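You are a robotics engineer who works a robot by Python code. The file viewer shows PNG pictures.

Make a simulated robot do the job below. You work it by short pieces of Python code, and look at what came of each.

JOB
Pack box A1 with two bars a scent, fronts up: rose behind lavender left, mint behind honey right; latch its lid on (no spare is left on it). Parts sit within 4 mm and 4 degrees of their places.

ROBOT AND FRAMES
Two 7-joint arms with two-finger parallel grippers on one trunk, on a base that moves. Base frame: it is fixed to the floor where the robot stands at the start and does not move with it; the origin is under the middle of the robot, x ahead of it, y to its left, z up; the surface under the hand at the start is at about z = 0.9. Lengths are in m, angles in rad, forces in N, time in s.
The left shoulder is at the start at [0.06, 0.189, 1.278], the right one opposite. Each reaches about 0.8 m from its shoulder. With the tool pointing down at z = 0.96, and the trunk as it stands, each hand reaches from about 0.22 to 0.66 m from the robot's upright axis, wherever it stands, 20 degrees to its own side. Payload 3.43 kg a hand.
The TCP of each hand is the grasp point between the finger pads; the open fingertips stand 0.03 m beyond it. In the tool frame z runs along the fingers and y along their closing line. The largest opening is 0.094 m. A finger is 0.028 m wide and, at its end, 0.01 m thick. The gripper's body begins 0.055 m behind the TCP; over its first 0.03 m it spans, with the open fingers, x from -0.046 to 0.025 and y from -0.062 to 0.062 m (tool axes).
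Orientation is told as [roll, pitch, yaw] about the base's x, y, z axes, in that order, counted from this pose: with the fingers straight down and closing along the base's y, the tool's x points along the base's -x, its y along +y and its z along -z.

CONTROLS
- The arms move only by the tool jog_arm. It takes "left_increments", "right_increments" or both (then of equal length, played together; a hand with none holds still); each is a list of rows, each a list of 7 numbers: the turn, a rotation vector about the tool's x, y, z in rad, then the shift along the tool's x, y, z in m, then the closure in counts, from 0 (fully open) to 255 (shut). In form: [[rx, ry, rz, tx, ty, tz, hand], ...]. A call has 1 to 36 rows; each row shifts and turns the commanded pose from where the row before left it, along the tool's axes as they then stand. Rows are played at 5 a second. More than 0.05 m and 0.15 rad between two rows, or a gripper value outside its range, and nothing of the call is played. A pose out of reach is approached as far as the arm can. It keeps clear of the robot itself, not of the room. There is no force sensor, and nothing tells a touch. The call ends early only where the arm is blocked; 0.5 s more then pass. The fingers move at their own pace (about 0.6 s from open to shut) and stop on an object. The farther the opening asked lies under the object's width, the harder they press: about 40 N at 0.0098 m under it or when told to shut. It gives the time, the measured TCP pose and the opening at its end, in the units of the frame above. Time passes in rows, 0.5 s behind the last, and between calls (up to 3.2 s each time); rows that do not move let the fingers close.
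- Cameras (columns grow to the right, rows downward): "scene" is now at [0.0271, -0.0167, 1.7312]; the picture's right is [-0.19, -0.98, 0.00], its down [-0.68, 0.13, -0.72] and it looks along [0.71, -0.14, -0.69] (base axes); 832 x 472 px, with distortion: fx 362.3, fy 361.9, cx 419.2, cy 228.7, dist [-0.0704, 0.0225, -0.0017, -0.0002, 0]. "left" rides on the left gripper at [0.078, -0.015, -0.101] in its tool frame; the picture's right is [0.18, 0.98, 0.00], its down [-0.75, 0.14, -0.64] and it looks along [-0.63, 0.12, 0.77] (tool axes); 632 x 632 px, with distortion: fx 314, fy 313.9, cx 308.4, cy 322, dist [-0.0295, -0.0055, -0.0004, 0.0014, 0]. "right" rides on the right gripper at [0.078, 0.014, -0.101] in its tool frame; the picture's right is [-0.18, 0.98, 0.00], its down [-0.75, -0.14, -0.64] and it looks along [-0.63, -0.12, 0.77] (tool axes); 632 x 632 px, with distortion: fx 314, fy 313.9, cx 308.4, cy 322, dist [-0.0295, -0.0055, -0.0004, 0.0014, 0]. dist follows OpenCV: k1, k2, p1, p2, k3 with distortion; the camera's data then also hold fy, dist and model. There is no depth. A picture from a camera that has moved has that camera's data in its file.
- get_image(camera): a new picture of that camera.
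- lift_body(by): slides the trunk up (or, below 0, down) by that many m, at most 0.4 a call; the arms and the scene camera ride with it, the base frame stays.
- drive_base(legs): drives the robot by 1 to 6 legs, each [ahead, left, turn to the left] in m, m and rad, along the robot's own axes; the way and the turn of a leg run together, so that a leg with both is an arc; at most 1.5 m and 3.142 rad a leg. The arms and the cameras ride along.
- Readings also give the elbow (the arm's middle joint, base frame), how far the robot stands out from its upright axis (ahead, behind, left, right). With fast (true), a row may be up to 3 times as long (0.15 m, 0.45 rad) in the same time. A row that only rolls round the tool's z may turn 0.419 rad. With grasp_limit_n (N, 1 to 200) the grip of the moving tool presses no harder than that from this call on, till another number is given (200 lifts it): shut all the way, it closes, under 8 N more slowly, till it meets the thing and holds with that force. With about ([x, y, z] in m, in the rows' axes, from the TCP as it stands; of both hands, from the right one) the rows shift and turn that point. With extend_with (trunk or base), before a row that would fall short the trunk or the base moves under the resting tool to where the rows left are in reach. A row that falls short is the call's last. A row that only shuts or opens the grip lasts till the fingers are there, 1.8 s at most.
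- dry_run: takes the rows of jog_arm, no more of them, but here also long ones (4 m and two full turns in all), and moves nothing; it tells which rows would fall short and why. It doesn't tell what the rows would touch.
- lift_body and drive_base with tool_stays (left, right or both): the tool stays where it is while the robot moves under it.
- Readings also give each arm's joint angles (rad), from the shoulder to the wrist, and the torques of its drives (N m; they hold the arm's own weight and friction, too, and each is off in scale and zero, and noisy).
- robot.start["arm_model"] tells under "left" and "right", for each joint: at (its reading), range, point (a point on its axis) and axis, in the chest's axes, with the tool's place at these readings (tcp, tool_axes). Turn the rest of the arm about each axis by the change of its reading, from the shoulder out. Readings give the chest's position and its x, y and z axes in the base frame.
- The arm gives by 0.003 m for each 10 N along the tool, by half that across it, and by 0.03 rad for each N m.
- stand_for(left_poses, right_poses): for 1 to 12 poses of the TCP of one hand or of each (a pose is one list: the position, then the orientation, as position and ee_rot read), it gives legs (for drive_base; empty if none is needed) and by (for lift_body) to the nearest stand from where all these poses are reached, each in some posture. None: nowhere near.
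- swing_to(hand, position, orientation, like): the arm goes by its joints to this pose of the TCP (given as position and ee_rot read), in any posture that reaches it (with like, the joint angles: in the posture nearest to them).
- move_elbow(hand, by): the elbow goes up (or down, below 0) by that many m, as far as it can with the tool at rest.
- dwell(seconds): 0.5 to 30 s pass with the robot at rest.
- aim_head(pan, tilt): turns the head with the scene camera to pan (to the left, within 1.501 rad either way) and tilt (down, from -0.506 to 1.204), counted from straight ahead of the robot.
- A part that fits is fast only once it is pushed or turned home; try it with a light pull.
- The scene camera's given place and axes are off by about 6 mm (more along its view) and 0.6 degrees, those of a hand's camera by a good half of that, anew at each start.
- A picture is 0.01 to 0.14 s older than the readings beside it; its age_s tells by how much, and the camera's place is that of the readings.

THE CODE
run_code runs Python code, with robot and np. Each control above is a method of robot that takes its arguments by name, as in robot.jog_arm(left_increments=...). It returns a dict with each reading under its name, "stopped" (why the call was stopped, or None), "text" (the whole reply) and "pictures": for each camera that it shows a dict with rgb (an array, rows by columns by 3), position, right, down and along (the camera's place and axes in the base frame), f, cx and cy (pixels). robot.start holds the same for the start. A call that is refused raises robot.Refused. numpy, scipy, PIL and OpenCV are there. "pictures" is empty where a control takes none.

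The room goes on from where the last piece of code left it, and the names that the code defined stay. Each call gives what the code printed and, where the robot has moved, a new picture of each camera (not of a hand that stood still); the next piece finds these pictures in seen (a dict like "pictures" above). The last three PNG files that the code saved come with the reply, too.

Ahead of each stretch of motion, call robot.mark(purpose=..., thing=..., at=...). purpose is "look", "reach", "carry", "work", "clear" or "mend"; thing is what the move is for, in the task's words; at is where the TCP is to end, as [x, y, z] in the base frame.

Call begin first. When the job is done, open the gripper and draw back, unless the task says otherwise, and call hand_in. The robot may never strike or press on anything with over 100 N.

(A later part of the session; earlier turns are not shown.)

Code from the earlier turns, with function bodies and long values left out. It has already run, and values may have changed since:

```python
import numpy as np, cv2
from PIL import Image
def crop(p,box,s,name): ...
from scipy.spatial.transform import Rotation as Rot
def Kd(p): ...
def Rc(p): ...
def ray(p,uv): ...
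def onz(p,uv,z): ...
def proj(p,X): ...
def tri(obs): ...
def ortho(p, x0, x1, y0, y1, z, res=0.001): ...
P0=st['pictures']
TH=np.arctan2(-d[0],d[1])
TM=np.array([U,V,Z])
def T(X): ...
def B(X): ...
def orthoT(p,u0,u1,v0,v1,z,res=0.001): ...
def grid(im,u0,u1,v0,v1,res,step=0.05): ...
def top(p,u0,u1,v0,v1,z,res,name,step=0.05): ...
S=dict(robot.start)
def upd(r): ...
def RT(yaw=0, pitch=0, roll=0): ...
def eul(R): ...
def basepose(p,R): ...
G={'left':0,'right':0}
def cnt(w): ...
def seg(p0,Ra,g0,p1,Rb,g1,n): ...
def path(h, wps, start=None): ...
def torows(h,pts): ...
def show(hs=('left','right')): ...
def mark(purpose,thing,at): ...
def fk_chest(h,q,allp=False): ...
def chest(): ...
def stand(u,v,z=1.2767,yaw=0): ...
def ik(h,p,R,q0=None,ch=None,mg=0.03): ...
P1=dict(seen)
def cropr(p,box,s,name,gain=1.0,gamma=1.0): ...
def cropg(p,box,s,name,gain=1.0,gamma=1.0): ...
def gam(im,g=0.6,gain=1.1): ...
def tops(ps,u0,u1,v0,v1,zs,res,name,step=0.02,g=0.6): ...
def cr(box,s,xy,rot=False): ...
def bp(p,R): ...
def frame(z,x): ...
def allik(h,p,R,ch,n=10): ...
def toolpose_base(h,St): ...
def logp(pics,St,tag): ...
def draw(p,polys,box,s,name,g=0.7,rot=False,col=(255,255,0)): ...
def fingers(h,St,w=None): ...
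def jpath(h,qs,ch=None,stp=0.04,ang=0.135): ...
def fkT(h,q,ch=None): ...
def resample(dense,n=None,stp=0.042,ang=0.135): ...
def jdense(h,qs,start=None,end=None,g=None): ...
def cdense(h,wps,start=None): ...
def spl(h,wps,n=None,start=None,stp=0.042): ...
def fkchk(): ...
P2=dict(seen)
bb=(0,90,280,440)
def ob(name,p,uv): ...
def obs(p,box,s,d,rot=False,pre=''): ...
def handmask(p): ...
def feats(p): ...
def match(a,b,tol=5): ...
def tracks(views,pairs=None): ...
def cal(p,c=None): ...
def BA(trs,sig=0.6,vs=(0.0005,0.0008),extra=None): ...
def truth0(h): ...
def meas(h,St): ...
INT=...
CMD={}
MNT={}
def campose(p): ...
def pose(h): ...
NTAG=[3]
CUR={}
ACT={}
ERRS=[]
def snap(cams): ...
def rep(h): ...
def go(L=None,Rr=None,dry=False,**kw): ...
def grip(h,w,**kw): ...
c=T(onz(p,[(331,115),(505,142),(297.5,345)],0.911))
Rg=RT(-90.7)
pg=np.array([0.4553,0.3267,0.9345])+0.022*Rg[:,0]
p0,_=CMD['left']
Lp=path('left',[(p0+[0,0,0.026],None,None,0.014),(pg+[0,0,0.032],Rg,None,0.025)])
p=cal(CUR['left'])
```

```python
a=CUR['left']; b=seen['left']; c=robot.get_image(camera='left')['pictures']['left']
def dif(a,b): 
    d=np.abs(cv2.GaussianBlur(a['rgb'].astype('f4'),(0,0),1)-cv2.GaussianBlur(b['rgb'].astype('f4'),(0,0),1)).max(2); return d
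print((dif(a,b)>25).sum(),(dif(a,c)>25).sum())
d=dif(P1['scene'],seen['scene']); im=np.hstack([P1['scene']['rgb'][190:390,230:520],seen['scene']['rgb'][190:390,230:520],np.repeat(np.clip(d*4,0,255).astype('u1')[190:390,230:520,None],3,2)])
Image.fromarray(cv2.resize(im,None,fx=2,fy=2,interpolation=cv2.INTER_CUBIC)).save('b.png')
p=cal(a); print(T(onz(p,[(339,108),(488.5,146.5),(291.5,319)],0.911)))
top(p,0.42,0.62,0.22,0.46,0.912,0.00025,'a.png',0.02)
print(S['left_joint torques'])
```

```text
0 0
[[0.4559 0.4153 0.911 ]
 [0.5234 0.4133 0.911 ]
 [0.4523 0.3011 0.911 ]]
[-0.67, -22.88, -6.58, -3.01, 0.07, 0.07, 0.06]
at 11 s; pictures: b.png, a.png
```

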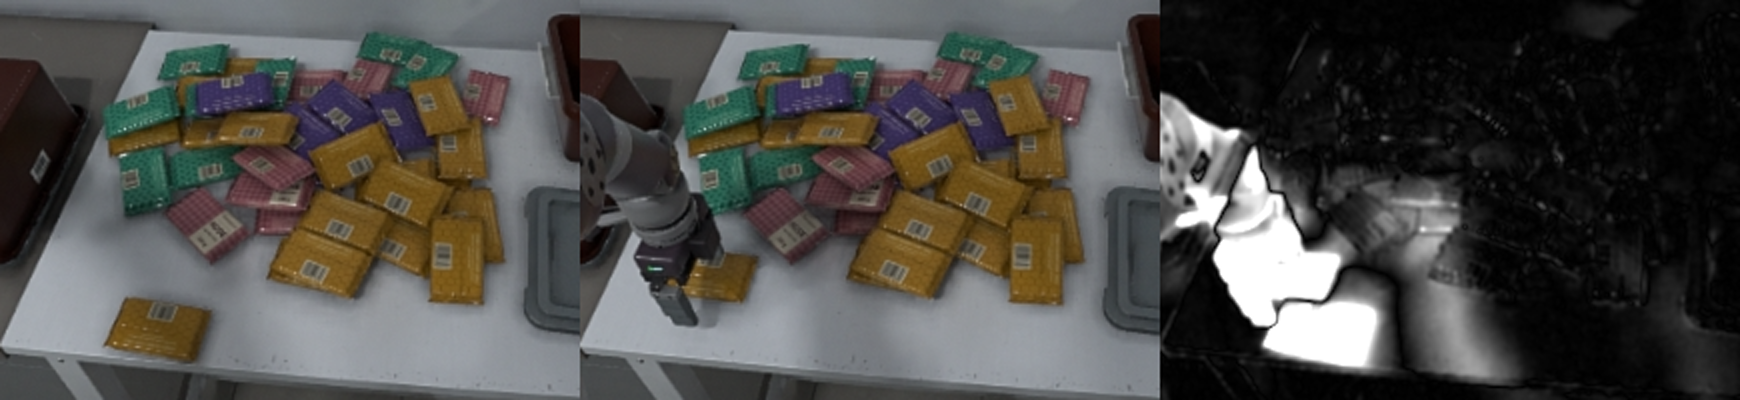

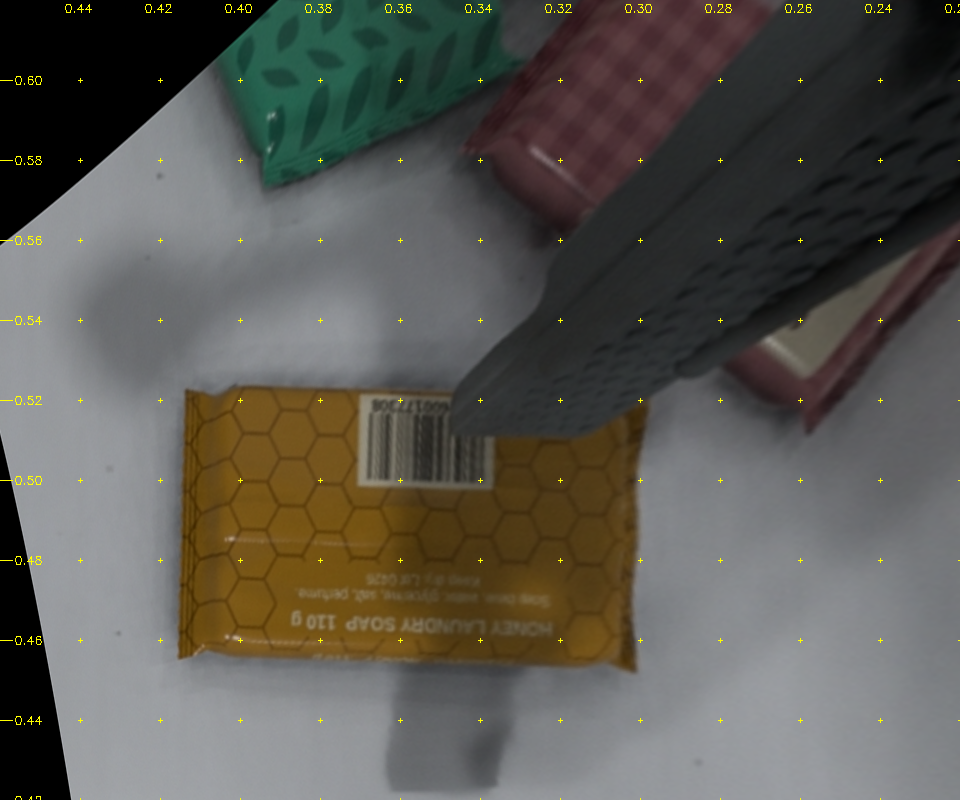

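```python
Rg=RT(-91.8); cb=np.array([0.4878,0.3572,0.9345]); pg=cb+0.022*Rg[:,0]
mark('mend','honey bar',pg)
go(path('left',[(pg+[0,0,0.024],Rg,None,0.025)]))
def hsvmask(im,col):
    h=cv2.cvtColor(im,cv2.COLOR_RGB2HSV).astype(int); H,Sa,Va=h[...,0],h[...,1],h[...,2]
    return {'honey':(H>12)&(H<28)&(Sa>110),'mint':(H>65)&(H<92)&(Sa>80),'lav':(H>118)&(H<142)&(Sa>80),'rose':((H>160)|(H<3))&(Sa>60)}[col]&(Va>30)
im=orthoT(cal(CUR['left']),0.40,0.62,0.25,0.48,0.912,0.0005); ys,xs=np.nonzero(cv2.morphologyEx(hsvmask(im,'honey').astype('u1'),cv2.MORPH_OPEN,np.ones((3,3))))
ur=0.62-np.percentile(ys,[99.5,0.5])*0.0005; vr=0.48-np.percentile(xs,[99.5,0.5])*0.0005; print(ur,vr)
if abs(ur.mean()-cb[0])<0.004 and abs(vr.mean()-cb[1])<0.005:
    go(path('left',[(pg,None,None,0.009)]))
```

```text
left at [0.487  0.378  0.9598] ypr [-91.7  -0.2  -0.2] act-cmd [-1.4 -1.2  1.3] [-0.21  0.2   0.06] read-act [ 0.3 -1.4  1.4] w 0.0858 q [0.07, 1.124, 0.255, 1.023, 0.003, 0.744, -1.958]
[0.456  0.5225] [0.302 0.415]
left at [0.4873 0.3802 0.9355] ypr [-91.7  -0.3  -0.2] act-cmd [-1.2  1.   1. ] [-0.27  0.22  0.12] read-act [-0.  -1.3 -0.3] w 0.0858 q [0.073, 1.197, 0.248, 0.969, 0.003, 0.728, -1.962]
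at 13 s; pictures: scene, left
```

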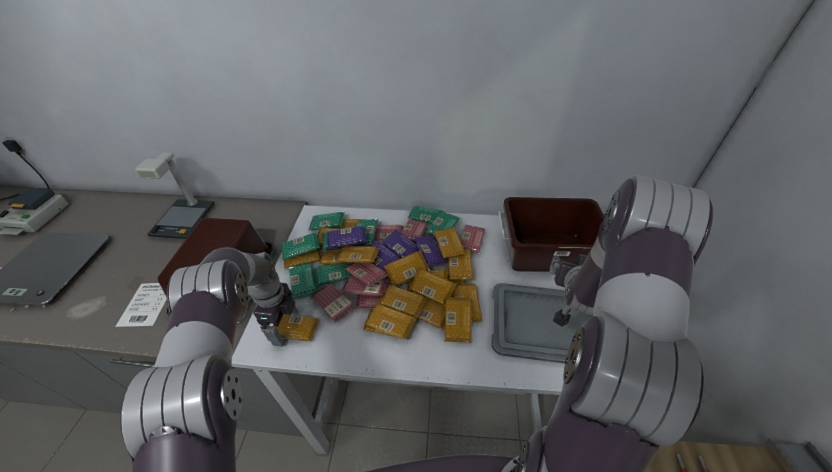

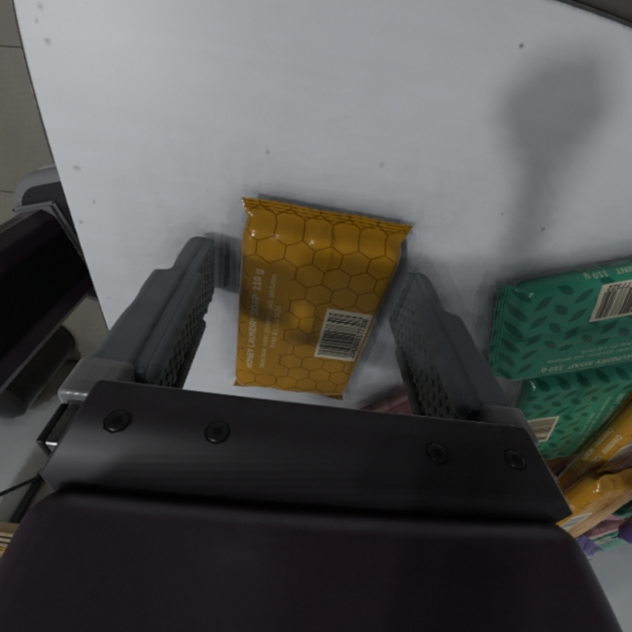

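```python
mark('reach','honey bar',pg)
grip('left',0.0,grasp_limit_n=25);
```

```text
left at [0.4878 0.3794 0.9349] ypr [-91.7  -0.1  -0.1] act-cmd [-0.6  0.3  0.4] [-0.08  0.15  0.09] read-act [-1.3 -1.1 -0.4] w 0.0684 q [0.072, 1.19, 0.253, 0.977, 0.002, 0.719, -1.96]
at 14 s; pictures: scene, left
```

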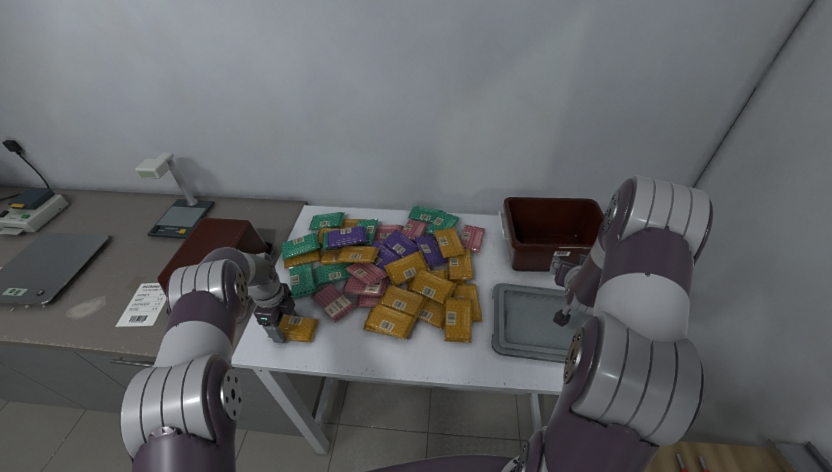

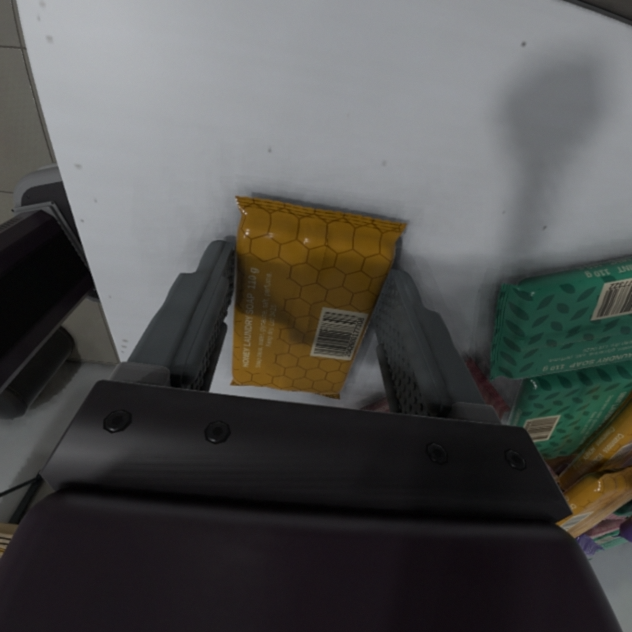

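```python
cropr(P2['right'],(200,0,580,280),4,'a.png',1.2,0.55)
tops([cal(P2['scene']),cal(P1['right']),cal(P2['right'])],0.66,0.96,-0.52,-0.15,[1.035,0.903],0.0006,'b.png',g=0.5)
```

```text
at 14 s; pictures: a.png, b.png
```

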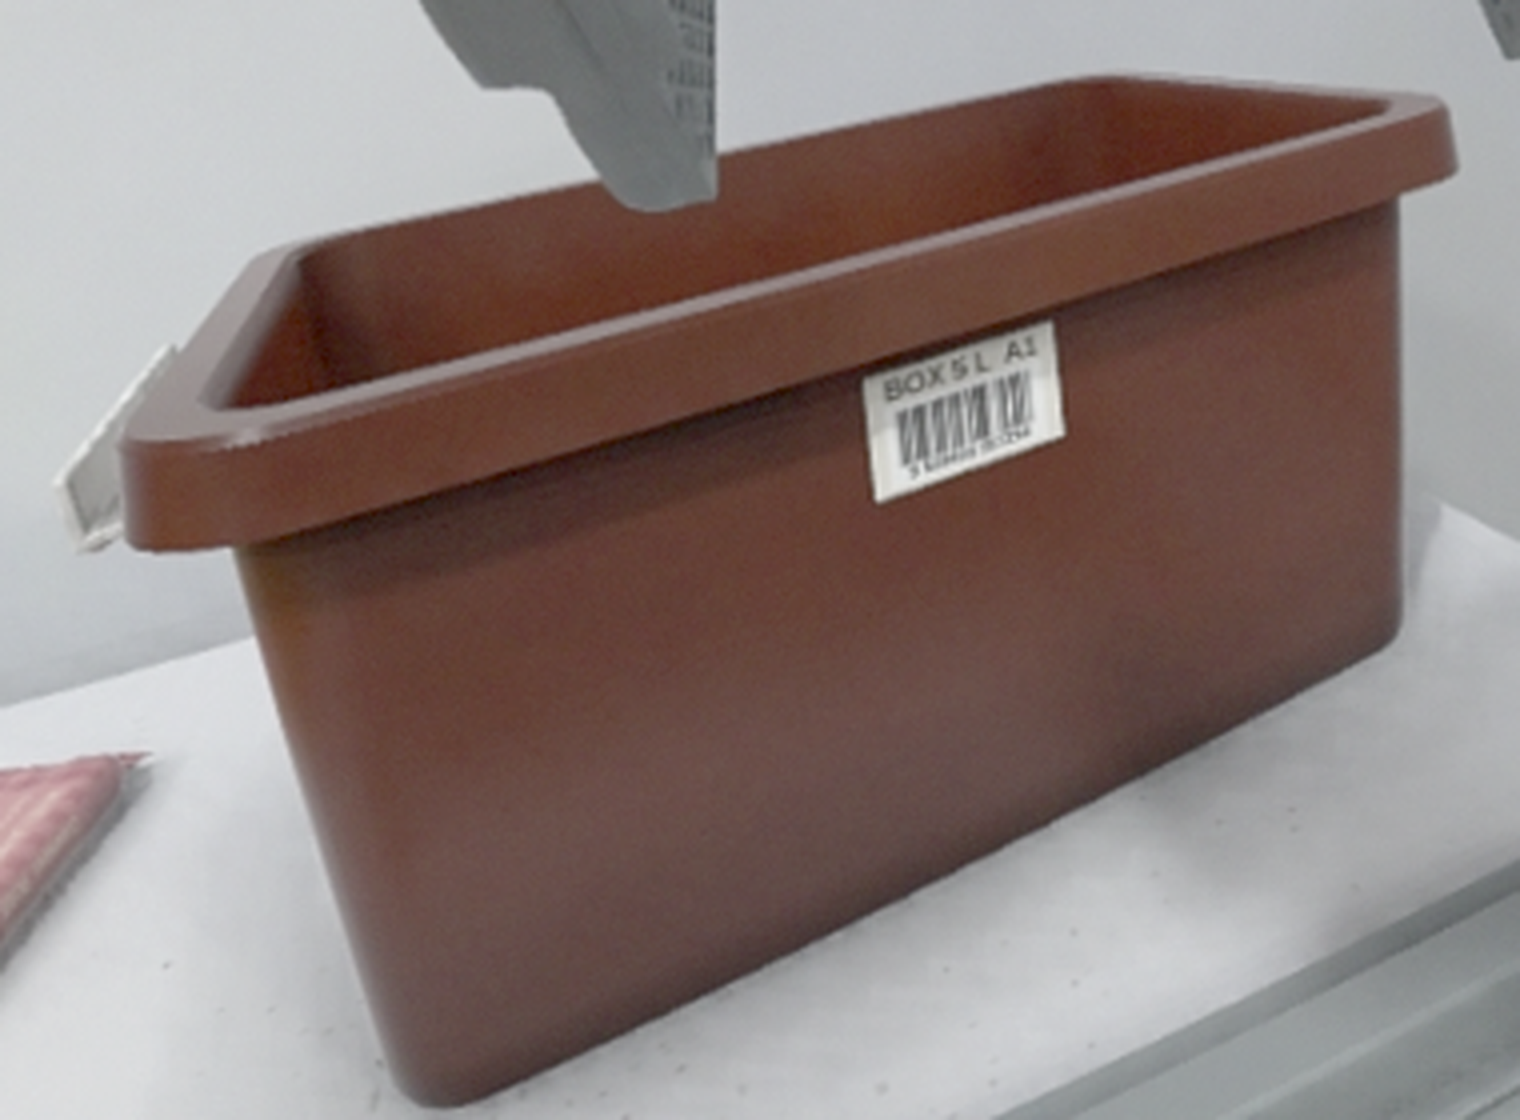

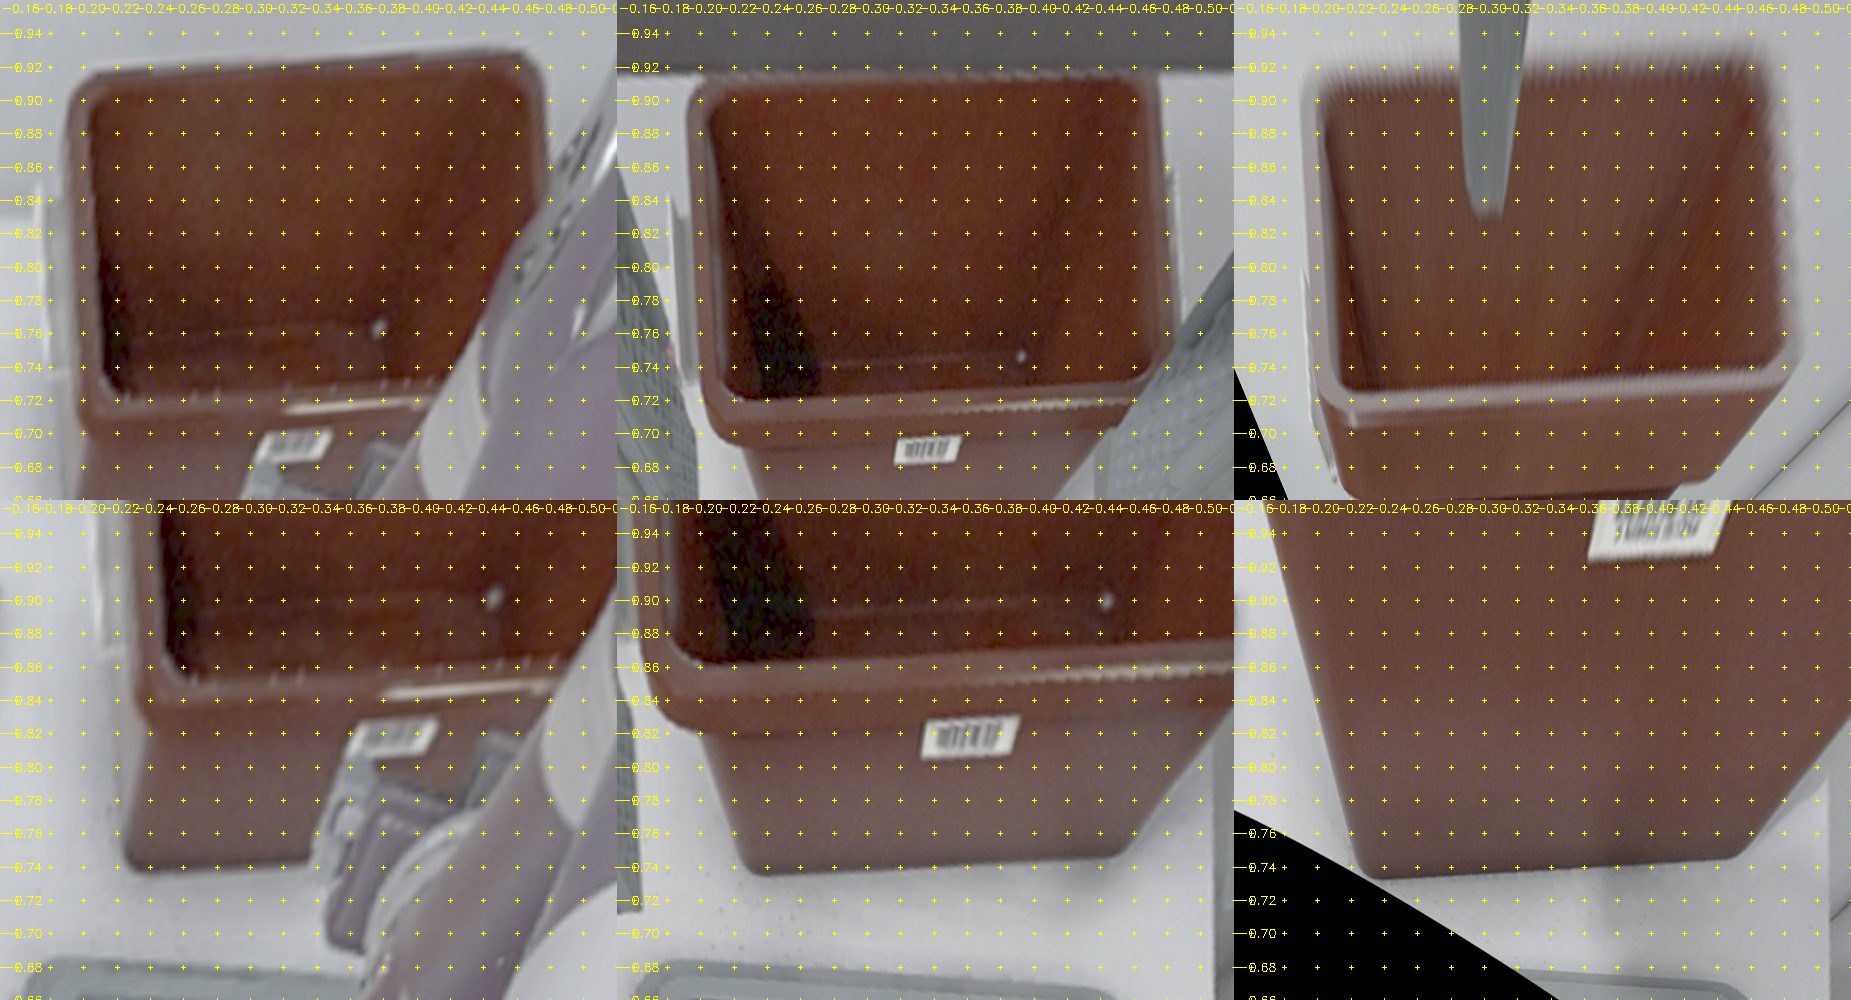

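```python
def toolcam(p):
    # calibrated camera expressed in the tool frame
    q=cal(p); pa,Ra=campose(p); q['position']=Ra.T@(T(q['position'])-pa)
    for k in('right','down','along'): q[k]=Ra.T@T(q[k])
    return q
def onplane(p,uv,n,d):
    r=ray(p,uv); o=np.array(p['position']); n=np.array(n,float); t=(d-o@n)/(r@n); return o+r*t[:,None]
tc=toolcam(P2['right']); print(tc['position'],S['right_gripper_width'])
pts=[(401,230),(417,226),(425,229),(441,256),(460,258),(480,283),(521,340),(530,341),(554,372)]
print(onplane(tc,pts,[1,0,0],0.014))
pts=[(205,266),(192,265),(184,271),(168,300),(152,305),(98,391),(88,394),(70,427)]
print(onplane(tc,pts,[1,0,0],0.014))
print('body',onplane(tc,[(80,411),(508,360),(39,489),(563,446)],[1,0,0],0.025))
p=cal(P2['left']); print('base',onz(p,[cr(bb,4,(870,100)),cr(bb,4,(470,165)),cr(bb,4,(1000,560))],0.08),onz(p,[cr(bb,4,(700,125)),cr(bb,4,(400,195)),cr(bb,4,(700,720))],0.22))
cropg(P2['scene'],(250,350,600,472),4,'a.png',1.2,0.6)
cropg(P0['right'],(0,80,632,230),2.5,'b.png',1.2,0.6)
```

```text
[ 0.0749  0.0165 -0.1007] 0.0883
[[ 0.014   0.0449  0.0262]
 [ 0.014   0.0519  0.0275]
 [ 0.014   0.0541  0.0235]
 [ 0.014   0.0532  0.0003]
 [ 0.014   0.0587 -0.0029]
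 [ 0.014   0.0589 -0.019 ]
 [ 0.014   0.0584 -0.0447]
 [ 0.014   0.0602 -0.0454]
 [ 0.014   0.0602 -0.0554]]
[[ 0.014  -0.0424  0.0237]
 [ 0.014  -0.0497  0.027 ]
 [ 0.014  -0.0521  0.0224]
 [ 0.014  -0.0515 -0.0002]
 [ 0.014  -0.0578 -0.002 ]
 [ 0.014  -0.0577 -0.0442]
 [ 0.014  -0.0606 -0.0449]
 [ 0.014  -0.0596 -0.056 ]]
body [[ 0.025  -0.0459 -0.0599]
 [ 0.025   0.0461 -0.0595]
 [ 0.025  -0.0441 -0.0775]
 [ 0.025   0.0461 -0.0772]]
base [[ 0.2212  0.1906  0.08  ]
 [-0.0929  0.2045  0.08  ]
 [ 0.2192 -0.1678  0.08  ]] [[ 0.1458  0.206   0.22  ]
 [-0.071   0.2047  0.22  ]
 [-0.0391 -0.2098  0.22  ]]
at 14 s; pictures: a.png, b.png
```

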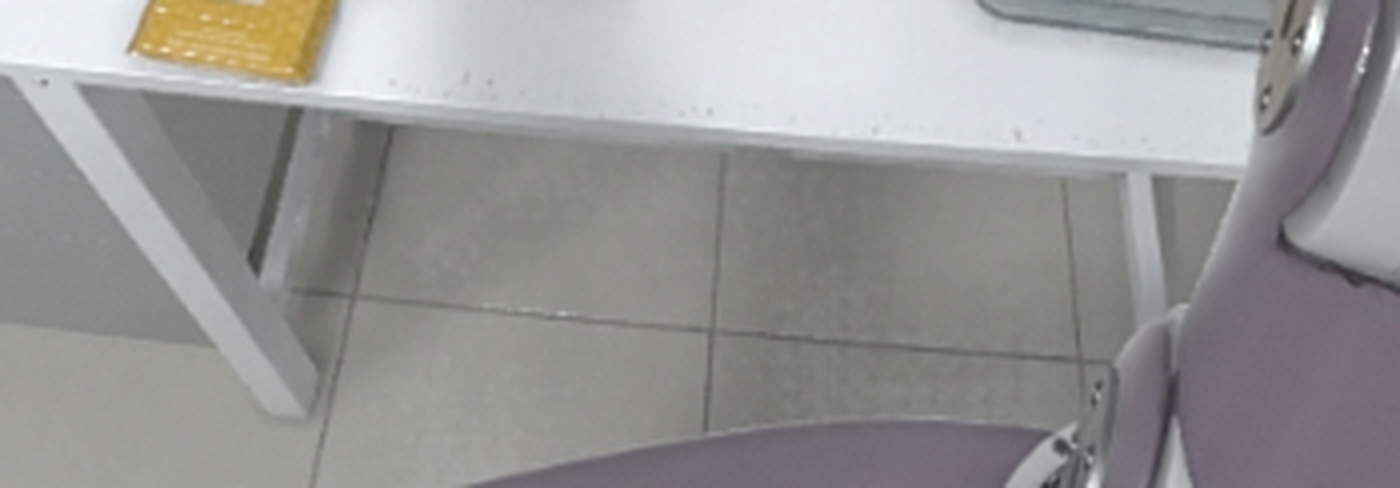

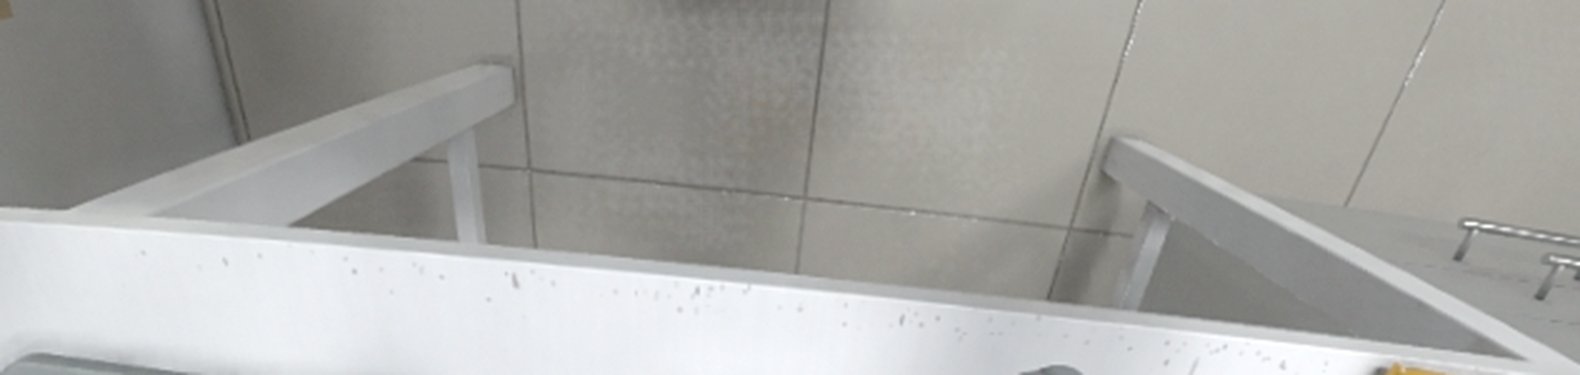

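```python
BOX=dict(c=np.array([0.819,-0.338]),yaw=2.8)
def bx(a,b,z): 
    t=np.radians(BOX['yaw']); return np.r_[BOX['c']+a*np.array([np.cos(t),np.sin(t)])+b*np.array([-np.sin(t),np.cos(t)]),z]
def Rbox(side,lean=0):
    # side +1 left cells (camera to the right), -1 right cells; lean>0: fingers point to the back wall
    return Rot.from_euler('z',BOX['yaw'],degrees=True).as_matrix()@Rot.from_euler('y',-lean,degrees=True).as_matrix()@RT(90*side)
tests=[]
for side in(1,-1):
    for fb in(1,-1):
        for z in(0.94,1.10):
            tests.append(('right',bx(fb*0.036,side*0.043,z),Rbox(side,6*fb),f'box{side}{fb}{z}'))
tests+=[('left',[0.79,0.29,1.0],RT(-75),'lav1'),('left',[0.745,0.42,0.97],RT(-60),'mint'),('left',[0.85,0.37,1.05],RT(-70),'mintb'),('left',[0.86,-0.1,1.03],RT(-10),'rose3'),('left',[0.54,-0.065,0.96],RT(0),'honey2'),('left',[0.56,0.27,0.94],RT(45),'rose1'),
 ('left',bx(0.036,0.05,0.94),Rbox(1,6),'Lrose'),('left',bx(0.036,0.05,1.1),Rbox(1,6),'Lroseup'),('left',[0.57,-0.17,0.94],RT(0),'lidL'),('right',[0.555,-0.43,0.94],RT(0),'lidR'),('left',bx(0,0.13,1.1),RT(0),'lidLb'),('right',bx(0,-0.13,1.1),RT(0),'lidRb')]
for u0,v0,z0 in[(0.30,-0.10,1.2767),(0.33,-0.11,1.2767),(0.33,-0.11,1.33),(0.36,-0.12,1.2767),(0.36,-0.12,1.33)]:
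    ch=stand(u0,v0,z0); out=[]
    for h,p,R,nm in tests:
        q,e,a=ik(h,p,R,[0,0.8,0.3,1.2,0,0.7,0],ch,mg=0.06)
        if e>0.001 or a>0.3: out.append(f'{nm}:{e*1e3:.0f}mm/{a:.1f}')
    print(u0,v0,z0,out)
```

```text
0.3 -0.1 1.2767 ['mintb:7mm/3.7', 'Lrose:13mm/5.1', 'Lroseup:15mm/8.0', 'lidLb:6mm/3.5']
0.33 -0.11 1.2767 ['mintb:3mm/1.5', 'Lrose:3mm/1.3', 'Lroseup:9mm/4.8', 'lidLb:1mm/0.5']
0.33 -0.11 1.33 ['Lrose:6mm/2.2', 'Lroseup:5mm/2.8']
0.36 -0.12 1.2767 ['Lroseup:3mm/1.8']
0.36 -0.12 1.33 []
at 14 s; pictures: none, as the robot has not moved
```

```python
def HO(sideB,sA=None,gap=0.0,barA=(-0.022,0.0244),offB=0.016,zB=0.0266,ahead=0.34,left=0.0,dz=-0.13):
    # poses of both hands for the hand-over; sideB=+1: left cells (right camera on the far side)
    c,C=chest(); yaw=np.arctan2(C[1,0],C[0,0]); C=Rot.from_euler('z',yaw).as_matrix(); H=c+C@np.array([ahead,left,dz])
    sA=-sideB if sA is None else sA
    RA=C@frame([0,-1,0],[sA,0,0]); RB=C@frame([0,1,0],[sideB,0,0])
    pA=H-RA@np.array([barA[0],0,barA[1]]); pB=H-RB@np.array([-offB,0,zB+gap])
    return (pA,RA),(pB,RB)
def lowest(pts):
    loc=np.array([[x,y,z] for x in(-.08,.04) for y in(-.05,.05) for z in(.035,)]+[[.1,0,-.085],[.1,0,-.12],[-.046,.06,-.055],[-.046,-.06,-.055],[0,.05,-.2],[0,-.05,-.2],[.05,0,-.2],[-.05,0,-.2]])
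    return np.array([(loc@R.T+p)[:,2].min() for p,R,g in pts])
def tour(h,qa,qb,f=(0.35,0.6)):
    # joint waypoints that pass the straight wrist with joint 5 at zero
    qa=np.array(qa,float);qb=np.array(qb,float)
    if qa[5]*qb[5]>0: return [qa,qb]
    if qa[5]<0: return tour(h,qb,qa,f)[::-1]
    m1=qa+(qb-qa)*f[0]; m2=qa+(qb-qa)*f[1]; m1[4]=0; m2[4]=0; m1[5]=min(0.2,qa[5]*0.5); m2[5]=-0.3
    return [qa,m1,m2,qb]
(pA,RA),(pB,RB)=HO(-1,gap=0.05)
qA,e,a=ik('left',pA,RA,[0.1,0.6,0.6,1.8,-1.69,-1.58,-1.5]); print(qA,e,a)
qB,e,a=ik('right',pB,RB,[0.1,0.6,0.6,1.8,-1.69,-1.58,1.6]); print(qB,e,a)
p0,Rr0=CMD['left']; pl=p0+[-0.005,-0.015,0.12]
ql,e,a=ik('left',pl,Rr0); print(ql,e,a)
d1=cdense('left',[(p0+[0,0,0.04],None),(pl,None)]); d2=jdense('left',tour('left',ql,qA),start=d1[-1],end=(pA,RA))
Lp=resample(d1+d2[1:])
Rp=resample(jdense('right',[S['right_joint angles'],qB],end=(pB,RB),g=cnt(0.086)),len(Lp))
print(len(Lp),len(Rp)); print(np.round(lowest(Lp),3)); print(np.round(lowest(Rp),3))
for a,b in zip(Lp,Rp): print(a[0],np.round(a[1][:,2],2),b[0],np.round(b[1][:,2],2))
go(Lp,Rp,dry=True)
```

```text
[ 0.1326  0.6478  0.6367  1.8054 -1.7034 -1.5781 -1.5207] 1.0231576332802313e-06 0.0002480653569192085
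[ 0.336   0.6116  0.6748  1.8793 -1.9068 -1.5623  1.5471] 6.728544225896503e-06 0.0003187197403105127
[ 0.0473  0.8887  0.2413  1.1723  0.0006  0.8382 -1.9369] 8.015618474613456e-06 0.0014449112123048917
24 24
[0.94  0.98  1.019 0.993 0.973 0.959 0.951 0.948 0.954 0.965 0.977 0.989 1.001 1.012 1.023 1.033 1.042 1.052 1.061 1.069 1.075 1.08  1.084 1.088]
[1.046 1.044 1.043 1.041 1.039 1.038 1.037 1.036 1.036 1.036 1.037 1.038 1.04  1.042 1.045 1.049 1.053 1.058 1.063 1.069 1.076 1.083 1.088 1.088]
[0.4885 0.3792 0.975 ] [ 0.  0. -1.] [ 0.5897 -0.2995  1.1011] [ 0.82 -0.17 -0.55]
[0.487  0.3747 1.0152] [ 0.  0. -1.] [ 0.5952 -0.2758  1.1018] [ 0.85 -0.08 -0.52]
[0.4835 0.3643 1.0542] [ 0.  0. -1.] [ 0.5981 -0.2518  1.1024] [ 0.87  0.01 -0.5 ]
[0.4874 0.3711 1.0363] [ 0.11  0.04 -0.99] [ 0.5985 -0.2277  1.1029] [ 0.87  0.1  -0.48]
[0.4903 0.3775 1.023 ] [ 0.22  0.08 -0.97] [ 0.5967 -0.2039  1.1033] [ 0.87  0.2  -0.46]
[0.4921 0.3833 1.0146] [ 0.32  0.12 -0.94] [ 0.5926 -0.1807  1.1038] [ 0.85  0.29 -0.44]
[0.4918 0.3883 1.0105] [ 0.42  0.17 -0.89] [ 0.5865 -0.1583  1.1043] [ 0.83  0.37 -0.42]
[0.4905 0.3927 1.0113] [ 0.52  0.21 -0.83] [ 0.5785 -0.1368  1.105 ] [ 0.79  0.46 -0.4 ]
[0.4929 0.3971 1.0189] [ 0.61  0.25 -0.75] [ 0.5688 -0.1164  1.1058] [ 0.75  0.54 -0.39]
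[0.4966 0.3964 1.0309] [ 0.7   0.26 -0.67] [ 0.5577 -0.0973  1.1069] [ 0.7   0.61 -0.37]
[0.5003 0.387  1.0438] [ 0.78  0.23 -0.58] [ 0.5452 -0.0795  1.1081] [ 0.65  0.68 -0.35]
[0.5032 0.3705 1.0559] [ 0.85  0.17 -0.5 ] [ 0.5316 -0.0631  1.1096] [ 0.59  0.74 -0.32]
[0.5042 0.3495 1.0669] [ 0.9   0.08 -0.43] [ 0.517  -0.0482  1.1114] [ 0.52  0.8  -0.3 ]
[0.5028 0.3257 1.0768] [ 0.93 -0.03 -0.38] [ 0.5016 -0.0347  1.1134] [ 0.45  0.85 -0.28]
[0.4986 0.3004 1.0859] [ 0.93 -0.14 -0.32] [ 0.4855 -0.0228  1.1157] [ 0.38  0.89 -0.26]
[0.4914 0.2748 1.0945] [ 0.92 -0.26 -0.28] [ 0.469  -0.0124  1.1183] [ 0.31  0.92 -0.23]
[0.4813 0.2494 1.1025] [ 0.9  -0.38 -0.23] [ 0.4521 -0.0035  1.1211] [ 0.23  0.95 -0.21]
[0.4683 0.2251 1.1102] [ 0.85 -0.49 -0.19] [0.435  0.0039 1.1242] [ 0.16  0.97 -0.18]
[0.4525 0.2024 1.1175] [ 0.79 -0.6  -0.15] [0.4179 0.0098 1.1276] [ 0.08  0.99 -0.15]
[0.4343 0.1817 1.1244] [ 0.71 -0.7  -0.12] [0.4008 0.0143 1.1312] [ 0.    0.99 -0.12]
[0.4139 0.1634 1.131 ] [ 0.62 -0.78 -0.08] [0.3839 0.0173 1.1351] [-0.07  0.99 -0.09]
[0.3917 0.1479 1.1372] [ 0.52 -0.86 -0.05] [0.3673 0.0191 1.1392] [-0.14  0.99 -0.06]
[0.368  0.1355 1.1429] [ 0.4  -0.91 -0.03] [0.351  0.0195 1.1435] [-0.21  0.98 -0.03]
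[0.3432 0.1263 1.148 ] [ 0.28 -0.96 -0.  ] [0.3353 0.0187 1.148 ] [-0.28  0.96 -0.  ]
24 every row is in reach
at 14 s; pictures: scene
```

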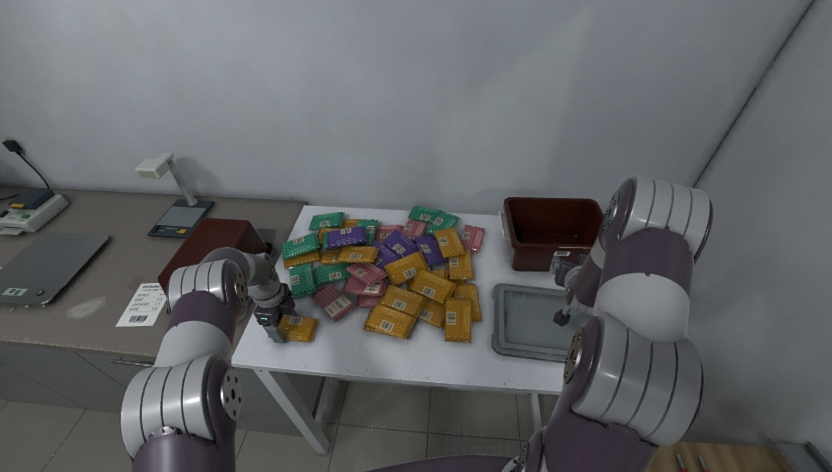

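```python
def zover(d,power=3.0,rev=False):
    ss=np.linspace(0,1,len(d)); z0,z1=d[0][0][2],d[-1][0][2]
    w=ss**power if rev else 1-(1-ss)**power
    return [(np.r_[p[:2],z0+(z1-z0)*wi],R,g) for (p,R,g),wi in zip(d,w)]
pl=p0+[0,0,0.085]
ql,e,a=ik('left',pl,Rr0)
d1=cdense('left',[(pl,None)]); d2=zover(jdense('left',tour('left',ql,qA),start=d1[-1],end=(pA,RA)),3.5)
Lp=resample(d1+d2[1:])
Rp=resample(jdense('right',[S['right_joint angles'],qB],end=(pB,RB),g=cnt(0.086)),len(Lp))
print(len(Lp),len(Rp)); print(np.round(lowest(Lp),3))
print([round(float(np.linalg.norm(a[0]-b[0])),3) for a,b in zip(Lp,Rp)])
go(Lp,Rp,dry=True)
```

```text
23 23
[0.94  0.981 1.004 1.021 1.034 1.044 1.053 1.061 1.068 1.072 1.075 1.078 1.081 1.083 1.085 1.087 1.089 1.091 1.093 1.093 1.091 1.089 1.088]
[0.697, 0.667, 0.644, 0.622, 0.6, 0.579, 0.559, 0.539, 0.515, 0.484, 0.448, 0.409, 0.37, 0.331, 0.294, 0.259, 0.227, 0.198, 0.172, 0.15, 0.131, 0.117, 0.108]
23 every row is in reach
at 14 s; pictures: scene
```

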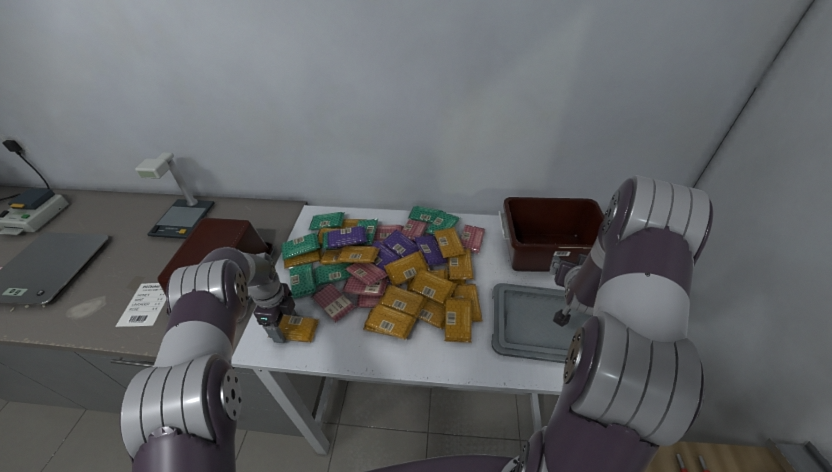

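```python
from scipy.spatial import cKDTree
def boxpts(x0,x1,y0,y1,z0,z1,d=0.005):
    f=lambda a,b:np.linspace(a,b,max(2,int(np.ceil(abs(b-a)/d))+1))
    g=np.array(np.meshgrid(f(x0,x1),f(y0,y1),f(z0,z1),indexing='ij')).reshape(3,-1).T
    m=np.isclose(g[:,0],x0)|np.isclose(g[:,0],x1)|np.isclose(g[:,1],y0)|np.isclose(g[:,1],y1)|np.isclose(g[:,2],z0)|np.isclose(g[:,2],z1)
    return g[m]
def handpts(h,w,bar=None,d=0.005):
    P=[]
    for s in(1,-1):
        P+=[boxpts(-.014,.014,s*w/2,s*(w/2+.01),0,.03,d),boxpts(-.016,.016,s*w/2,s*(w/2+.015),-.06,0,d)]
    cy=MNT[h][0][1]
    P+=[boxpts(-.025,.025,-.048,.048,-.11,-.058,2*d),boxpts(-.048,-.025,-.03,.03,-.11,-.06,2*d),boxpts(.068,.105,cy-.018,cy+.018,-.13,-.088,2*d),boxpts(-.04,.04,-.04,.04,-.22,-.11,2*d)]
    if bar is not None: P.append(boxpts(bar[0]-.057,bar[0]+.057,-.035,.035,bar[1]-.008,bar[1]+.008,d))
    return np.vstack(P)
def gaps(Lp,Rp,pl,pr):
    n=max(len(Lp),len(Rp)); Lp=Lp+[Lp[-1]]*(n-len(Lp)); Rp=Rp+[Rp[-1]]*(n-len(Rp))
    return np.round([cKDTree(pl@a[1].T+a[0]).query(pr@b[1].T+b[0])[0].min() for a,b in zip(Lp,Rp)],3)
gp=gaps(Lp,Rp,handpts('left',0.069,(-0.022,0.0244)),handpts('right',0.086)); print(gp)
assert gp.min()>0.03
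mark('carry','honey bar',pA)
go(Lp,Rp);
```

```text
[0.544 0.521 0.504 0.483 0.464 0.444 0.422 0.4   0.376 0.346 0.31  0.273 0.235 0.199 0.163 0.128 0.098 0.071 0.05  0.036 0.029 0.032 0.039]
Traceback (most recent call last):
  File "code31", line 20, in <module>
    assert gp.min()>0.03
           ^^^^^^^^^^^^^
AssertionError
at 14 s; pictures: none, as the robot has not moved
```

```python
(pA,RA),(pB,RB)=HO(-1,gap=0.06)
qB,e,a=ik('right',pB,RB,qB)
Rp=resample(jdense('right',[S['right_joint angles'],qB],end=(pB,RB),g=cnt(0.086)),len(Lp))
gp=gaps(Lp,Rp,handpts('left',0.069,(-0.022,0.0244)),handpts('right',0.086)); print(gp.min())
assert gp.min()>0.03 and go(Lp,Rp,dry=True)
mark('carry','honey bar',pA)
go(Lp,Rp);
```

```text
0.038
23 every row is in reach
left at [0.3414 0.1257 1.1471] ypr [-163.9   -0.2   90.2] act-cmd [-1.8 -0.6 -0.9] [-0.25  0.12 -0.33] read-act [-0.3 -0.8  0.4] w 0.0683 q [0.131, 0.548, 0.843, 1.658, -1.705, -1.587, -1.478]
right at [0.3364 0.0086 1.1483] ypr [16.5  0.2 90. ] act-cmd [-1.7 -0.5  0.3] [-0.07  0.23  0.07] read-act [0.4 0.3 0.1] w 0.0865 q [0.372, 0.726, 0.504, 1.977, -1.944, -1.545, 1.508]
at 19 s; pictures: scene, right, left
```

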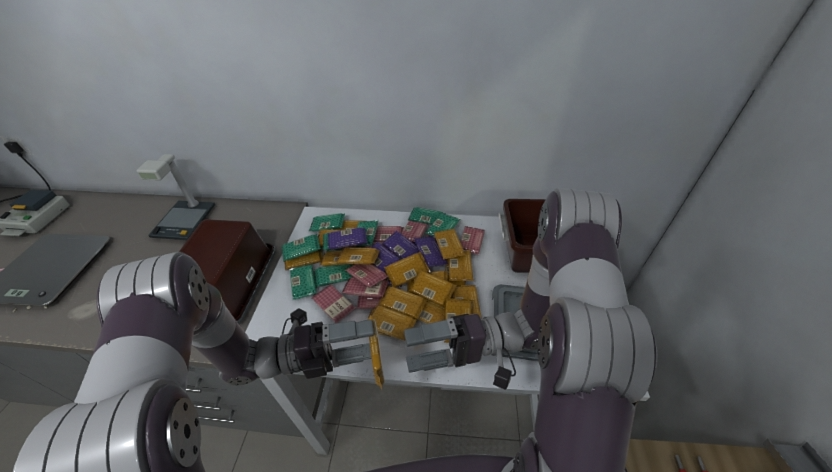

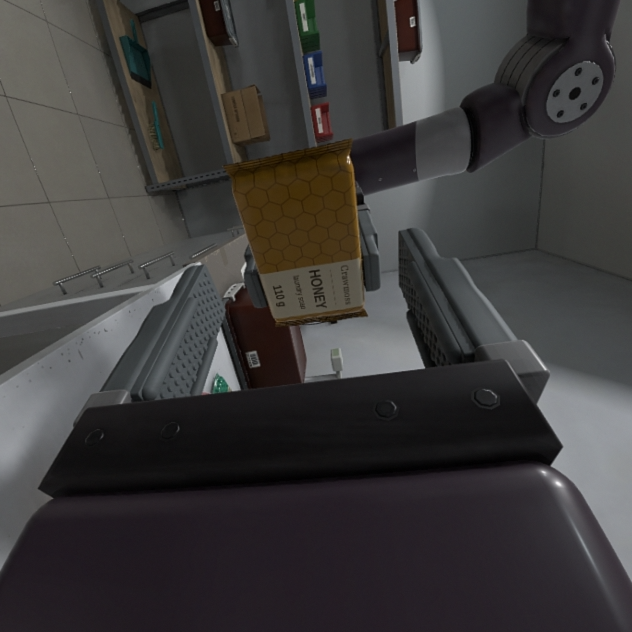

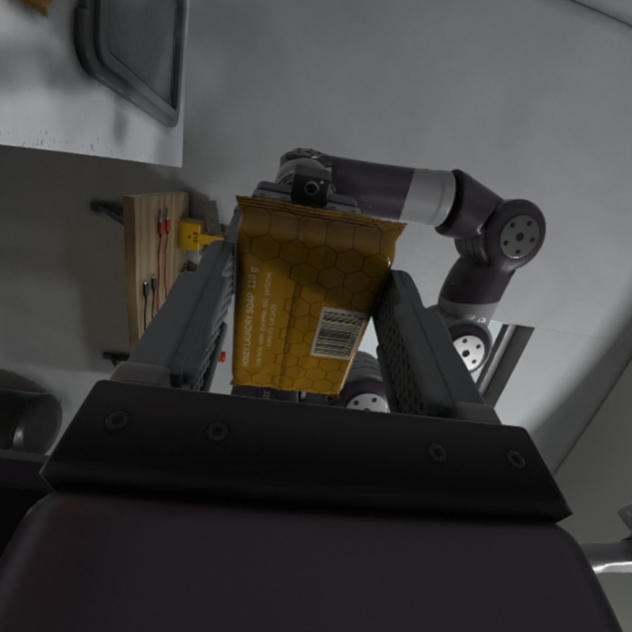

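```python
snap(['scene']); PRE=dict(CUR)
x,y,hd=S['robot x, y, heading']; tgt=B([0.35,-0.12,0])[:2]; th=TH-hd
d=np.array([[np.cos(hd),np.sin(hd)],[-np.sin(hd),np.cos(hd)]])@(tgt-[x,y])
Vm=np.array([[np.sin(th),-(1-np.cos(th))],[1-np.cos(th),np.sin(th)]])/th; leg=[float(v) for v in np.linalg.solve(Vm,d)]+[float(th)]; print(leg)
def ride(fn):
    before={h:ACT[h] for h in('left','right')}; r=upd(fn()); 
    if r['stopped']: print('STOPPED',r['stopped'])
    snap(['left','right'])
    for h in before:
        p0,Q0=before[h]; p1,Q1=ACT[h]; D=Q1@Q0.T; p,R=CMD[h]; CMD[h]=(p1+D@(p-p0),D@R); rep(h)
    return r
mark('carry','honey bar',[0.69,-0.09,1.2])
ride(lambda:robot.lift_body(by=0.05))
r=ride(lambda:robot.drive_base(legs=[leg])); 
r=upd(robot.aim_head(pan=0.0,tilt=1.12)); print(r['text']); print(chest(),T(S['robot x, y, heading'][:2]+[0]))
```

```text
[0.3312866444932051, -0.16927062310263147, -0.28381558613716]
left at [0.3436 0.1253 1.1946] ypr [-163.8   -0.2   90.1] act-cmd [-1.8 -0.6 -0.9] [-0.25  0.12 -0.33] read-act [-1.  -0.7  0.9] w 0.0683 q [0.129, 0.545, 0.841, 1.663, -1.703, -1.585, -1.477]
right at [0.3365 0.0094 1.1988] ypr [16.7  0.2 90. ] act-cmd [-1.7 -0.5  0.3] [-0.07  0.23  0.08] read-act [-0.  -0.  -0.3] w 0.0865 q [0.372, 0.724, 0.501, 1.984, -1.944, -1.545, 1.508]
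left at [ 0.7237 -0.0951  1.1966] ypr [179.7  -0.1  90.1] act-cmd [-1.9 -0.1 -0.9] [-0.2   0.18 -0.33] read-act [ 0.4 -1.6  0.2] w 0.0683 q [0.129, 0.543, 0.841, 1.665, -1.703, -1.585, -1.478]
right at [ 0.6861 -0.2063  1.1986] ypr [ 0.2  0.1 90.1] act-cmd [-1.8 -0.   0.3] [-0.    0.24  0.08] read-act [0.2 0.4 0.2] w 0.0865 q [0.374, 0.723, 0.501, 1.986, -1.944, -1.545, 1.508]
time: 24.9
left_position: [0.6676, -0.2975, 1.1967]
left_ee_rot: [1.573, -0.004, 2.852]
left_gripper_width: 0.0683
left_joint angles: [0.129, 0.543, 0.841, 1.663, -1.703, -1.587, -1.477]
left_joint torques: [-0.55, -16.92, -4.67, -0.86, 0.23, -1.58, 0.0]
left_elbow: [0.6645, -0.089, 1.4622]
right_position: [0.6004, -0.3916, 1.1987]
right_ee_rot: [1.57, 0.002, -0.284]
right_gripper_width: 0.0865
right_joint angles: [0.374, 0.723, 0.501, 1.986, -1.944, -1.545, 1.508]
right_joint torques: [-0.14, -11.02, -5.69, -0.55, -0.13, -1.25, 0.05]
right_elbow: [0.5258, -0.58, 1.4714]
trunk travel left (down, up): [-0.904, 0.086]
robot x, y, heading: [0.3111, -0.2148, -0.283]
stands out: [0.468, 0.257, 0.27, 0.35]
chest position: [0.3148, -0.2174, 1.3321]
chest axes: [[0.9593, -0.2825, -0.0017], [0.2825, 0.9593, 0.0003], [0.0016, -0.0008, 1.0]]
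head pan, tilt: [0.0, 1.119]
(array([ 0.3634, -0.1195,  1.3321]), array([[ 1.    , -0.0004,  0.0018],
       [ 0.0004,  1.    , -0.0003],
       [-0.0017,  0.0003,  1.    ]])) [ 0.3592 -0.118   0.    ]
at 25 s; pictures: scene, right, left
```

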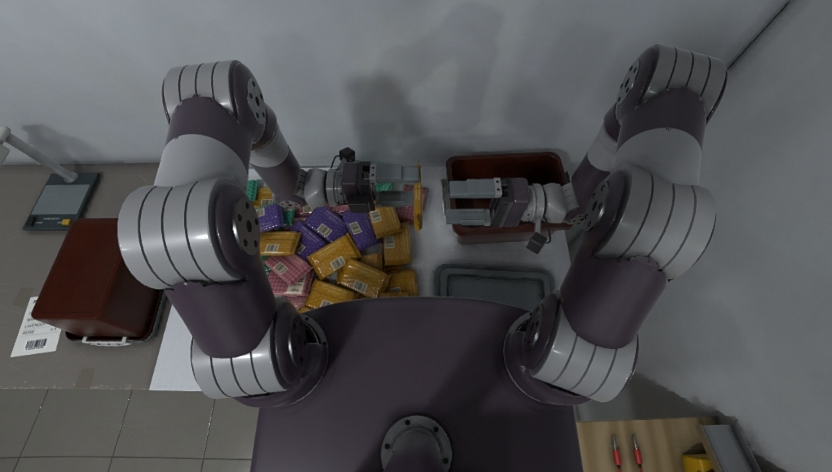

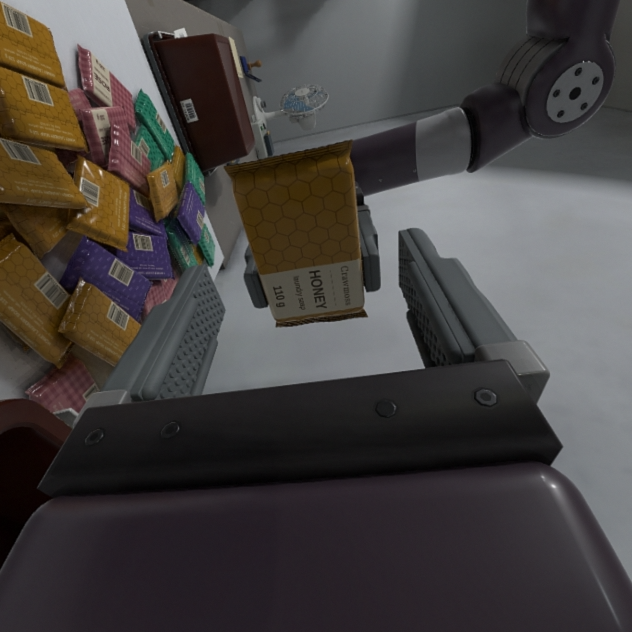

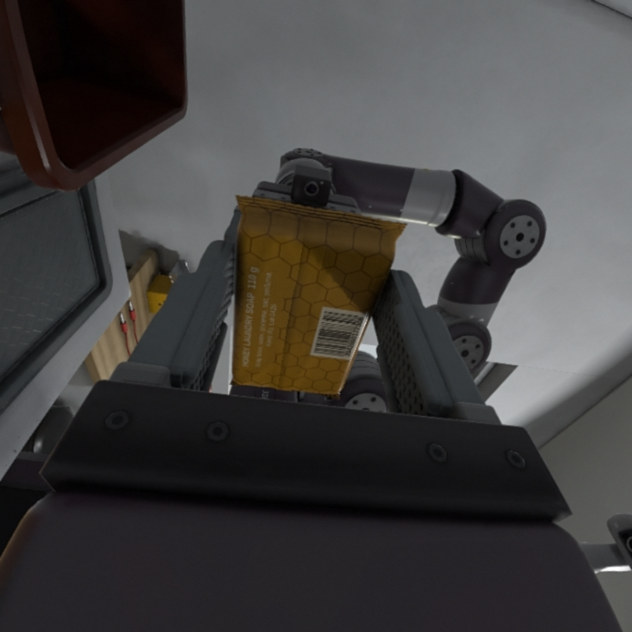

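```python
snap(['scene']); P4=dict(CUR)
cropg(P4['right'],(215,125,395,340),6,'a.png',1.2,0.6)
cropg(P4['left'],(215,180,425,410),6,'b.png',1.3,0.5)
```

```text
at 25 s; pictures: a.png, b.png
```

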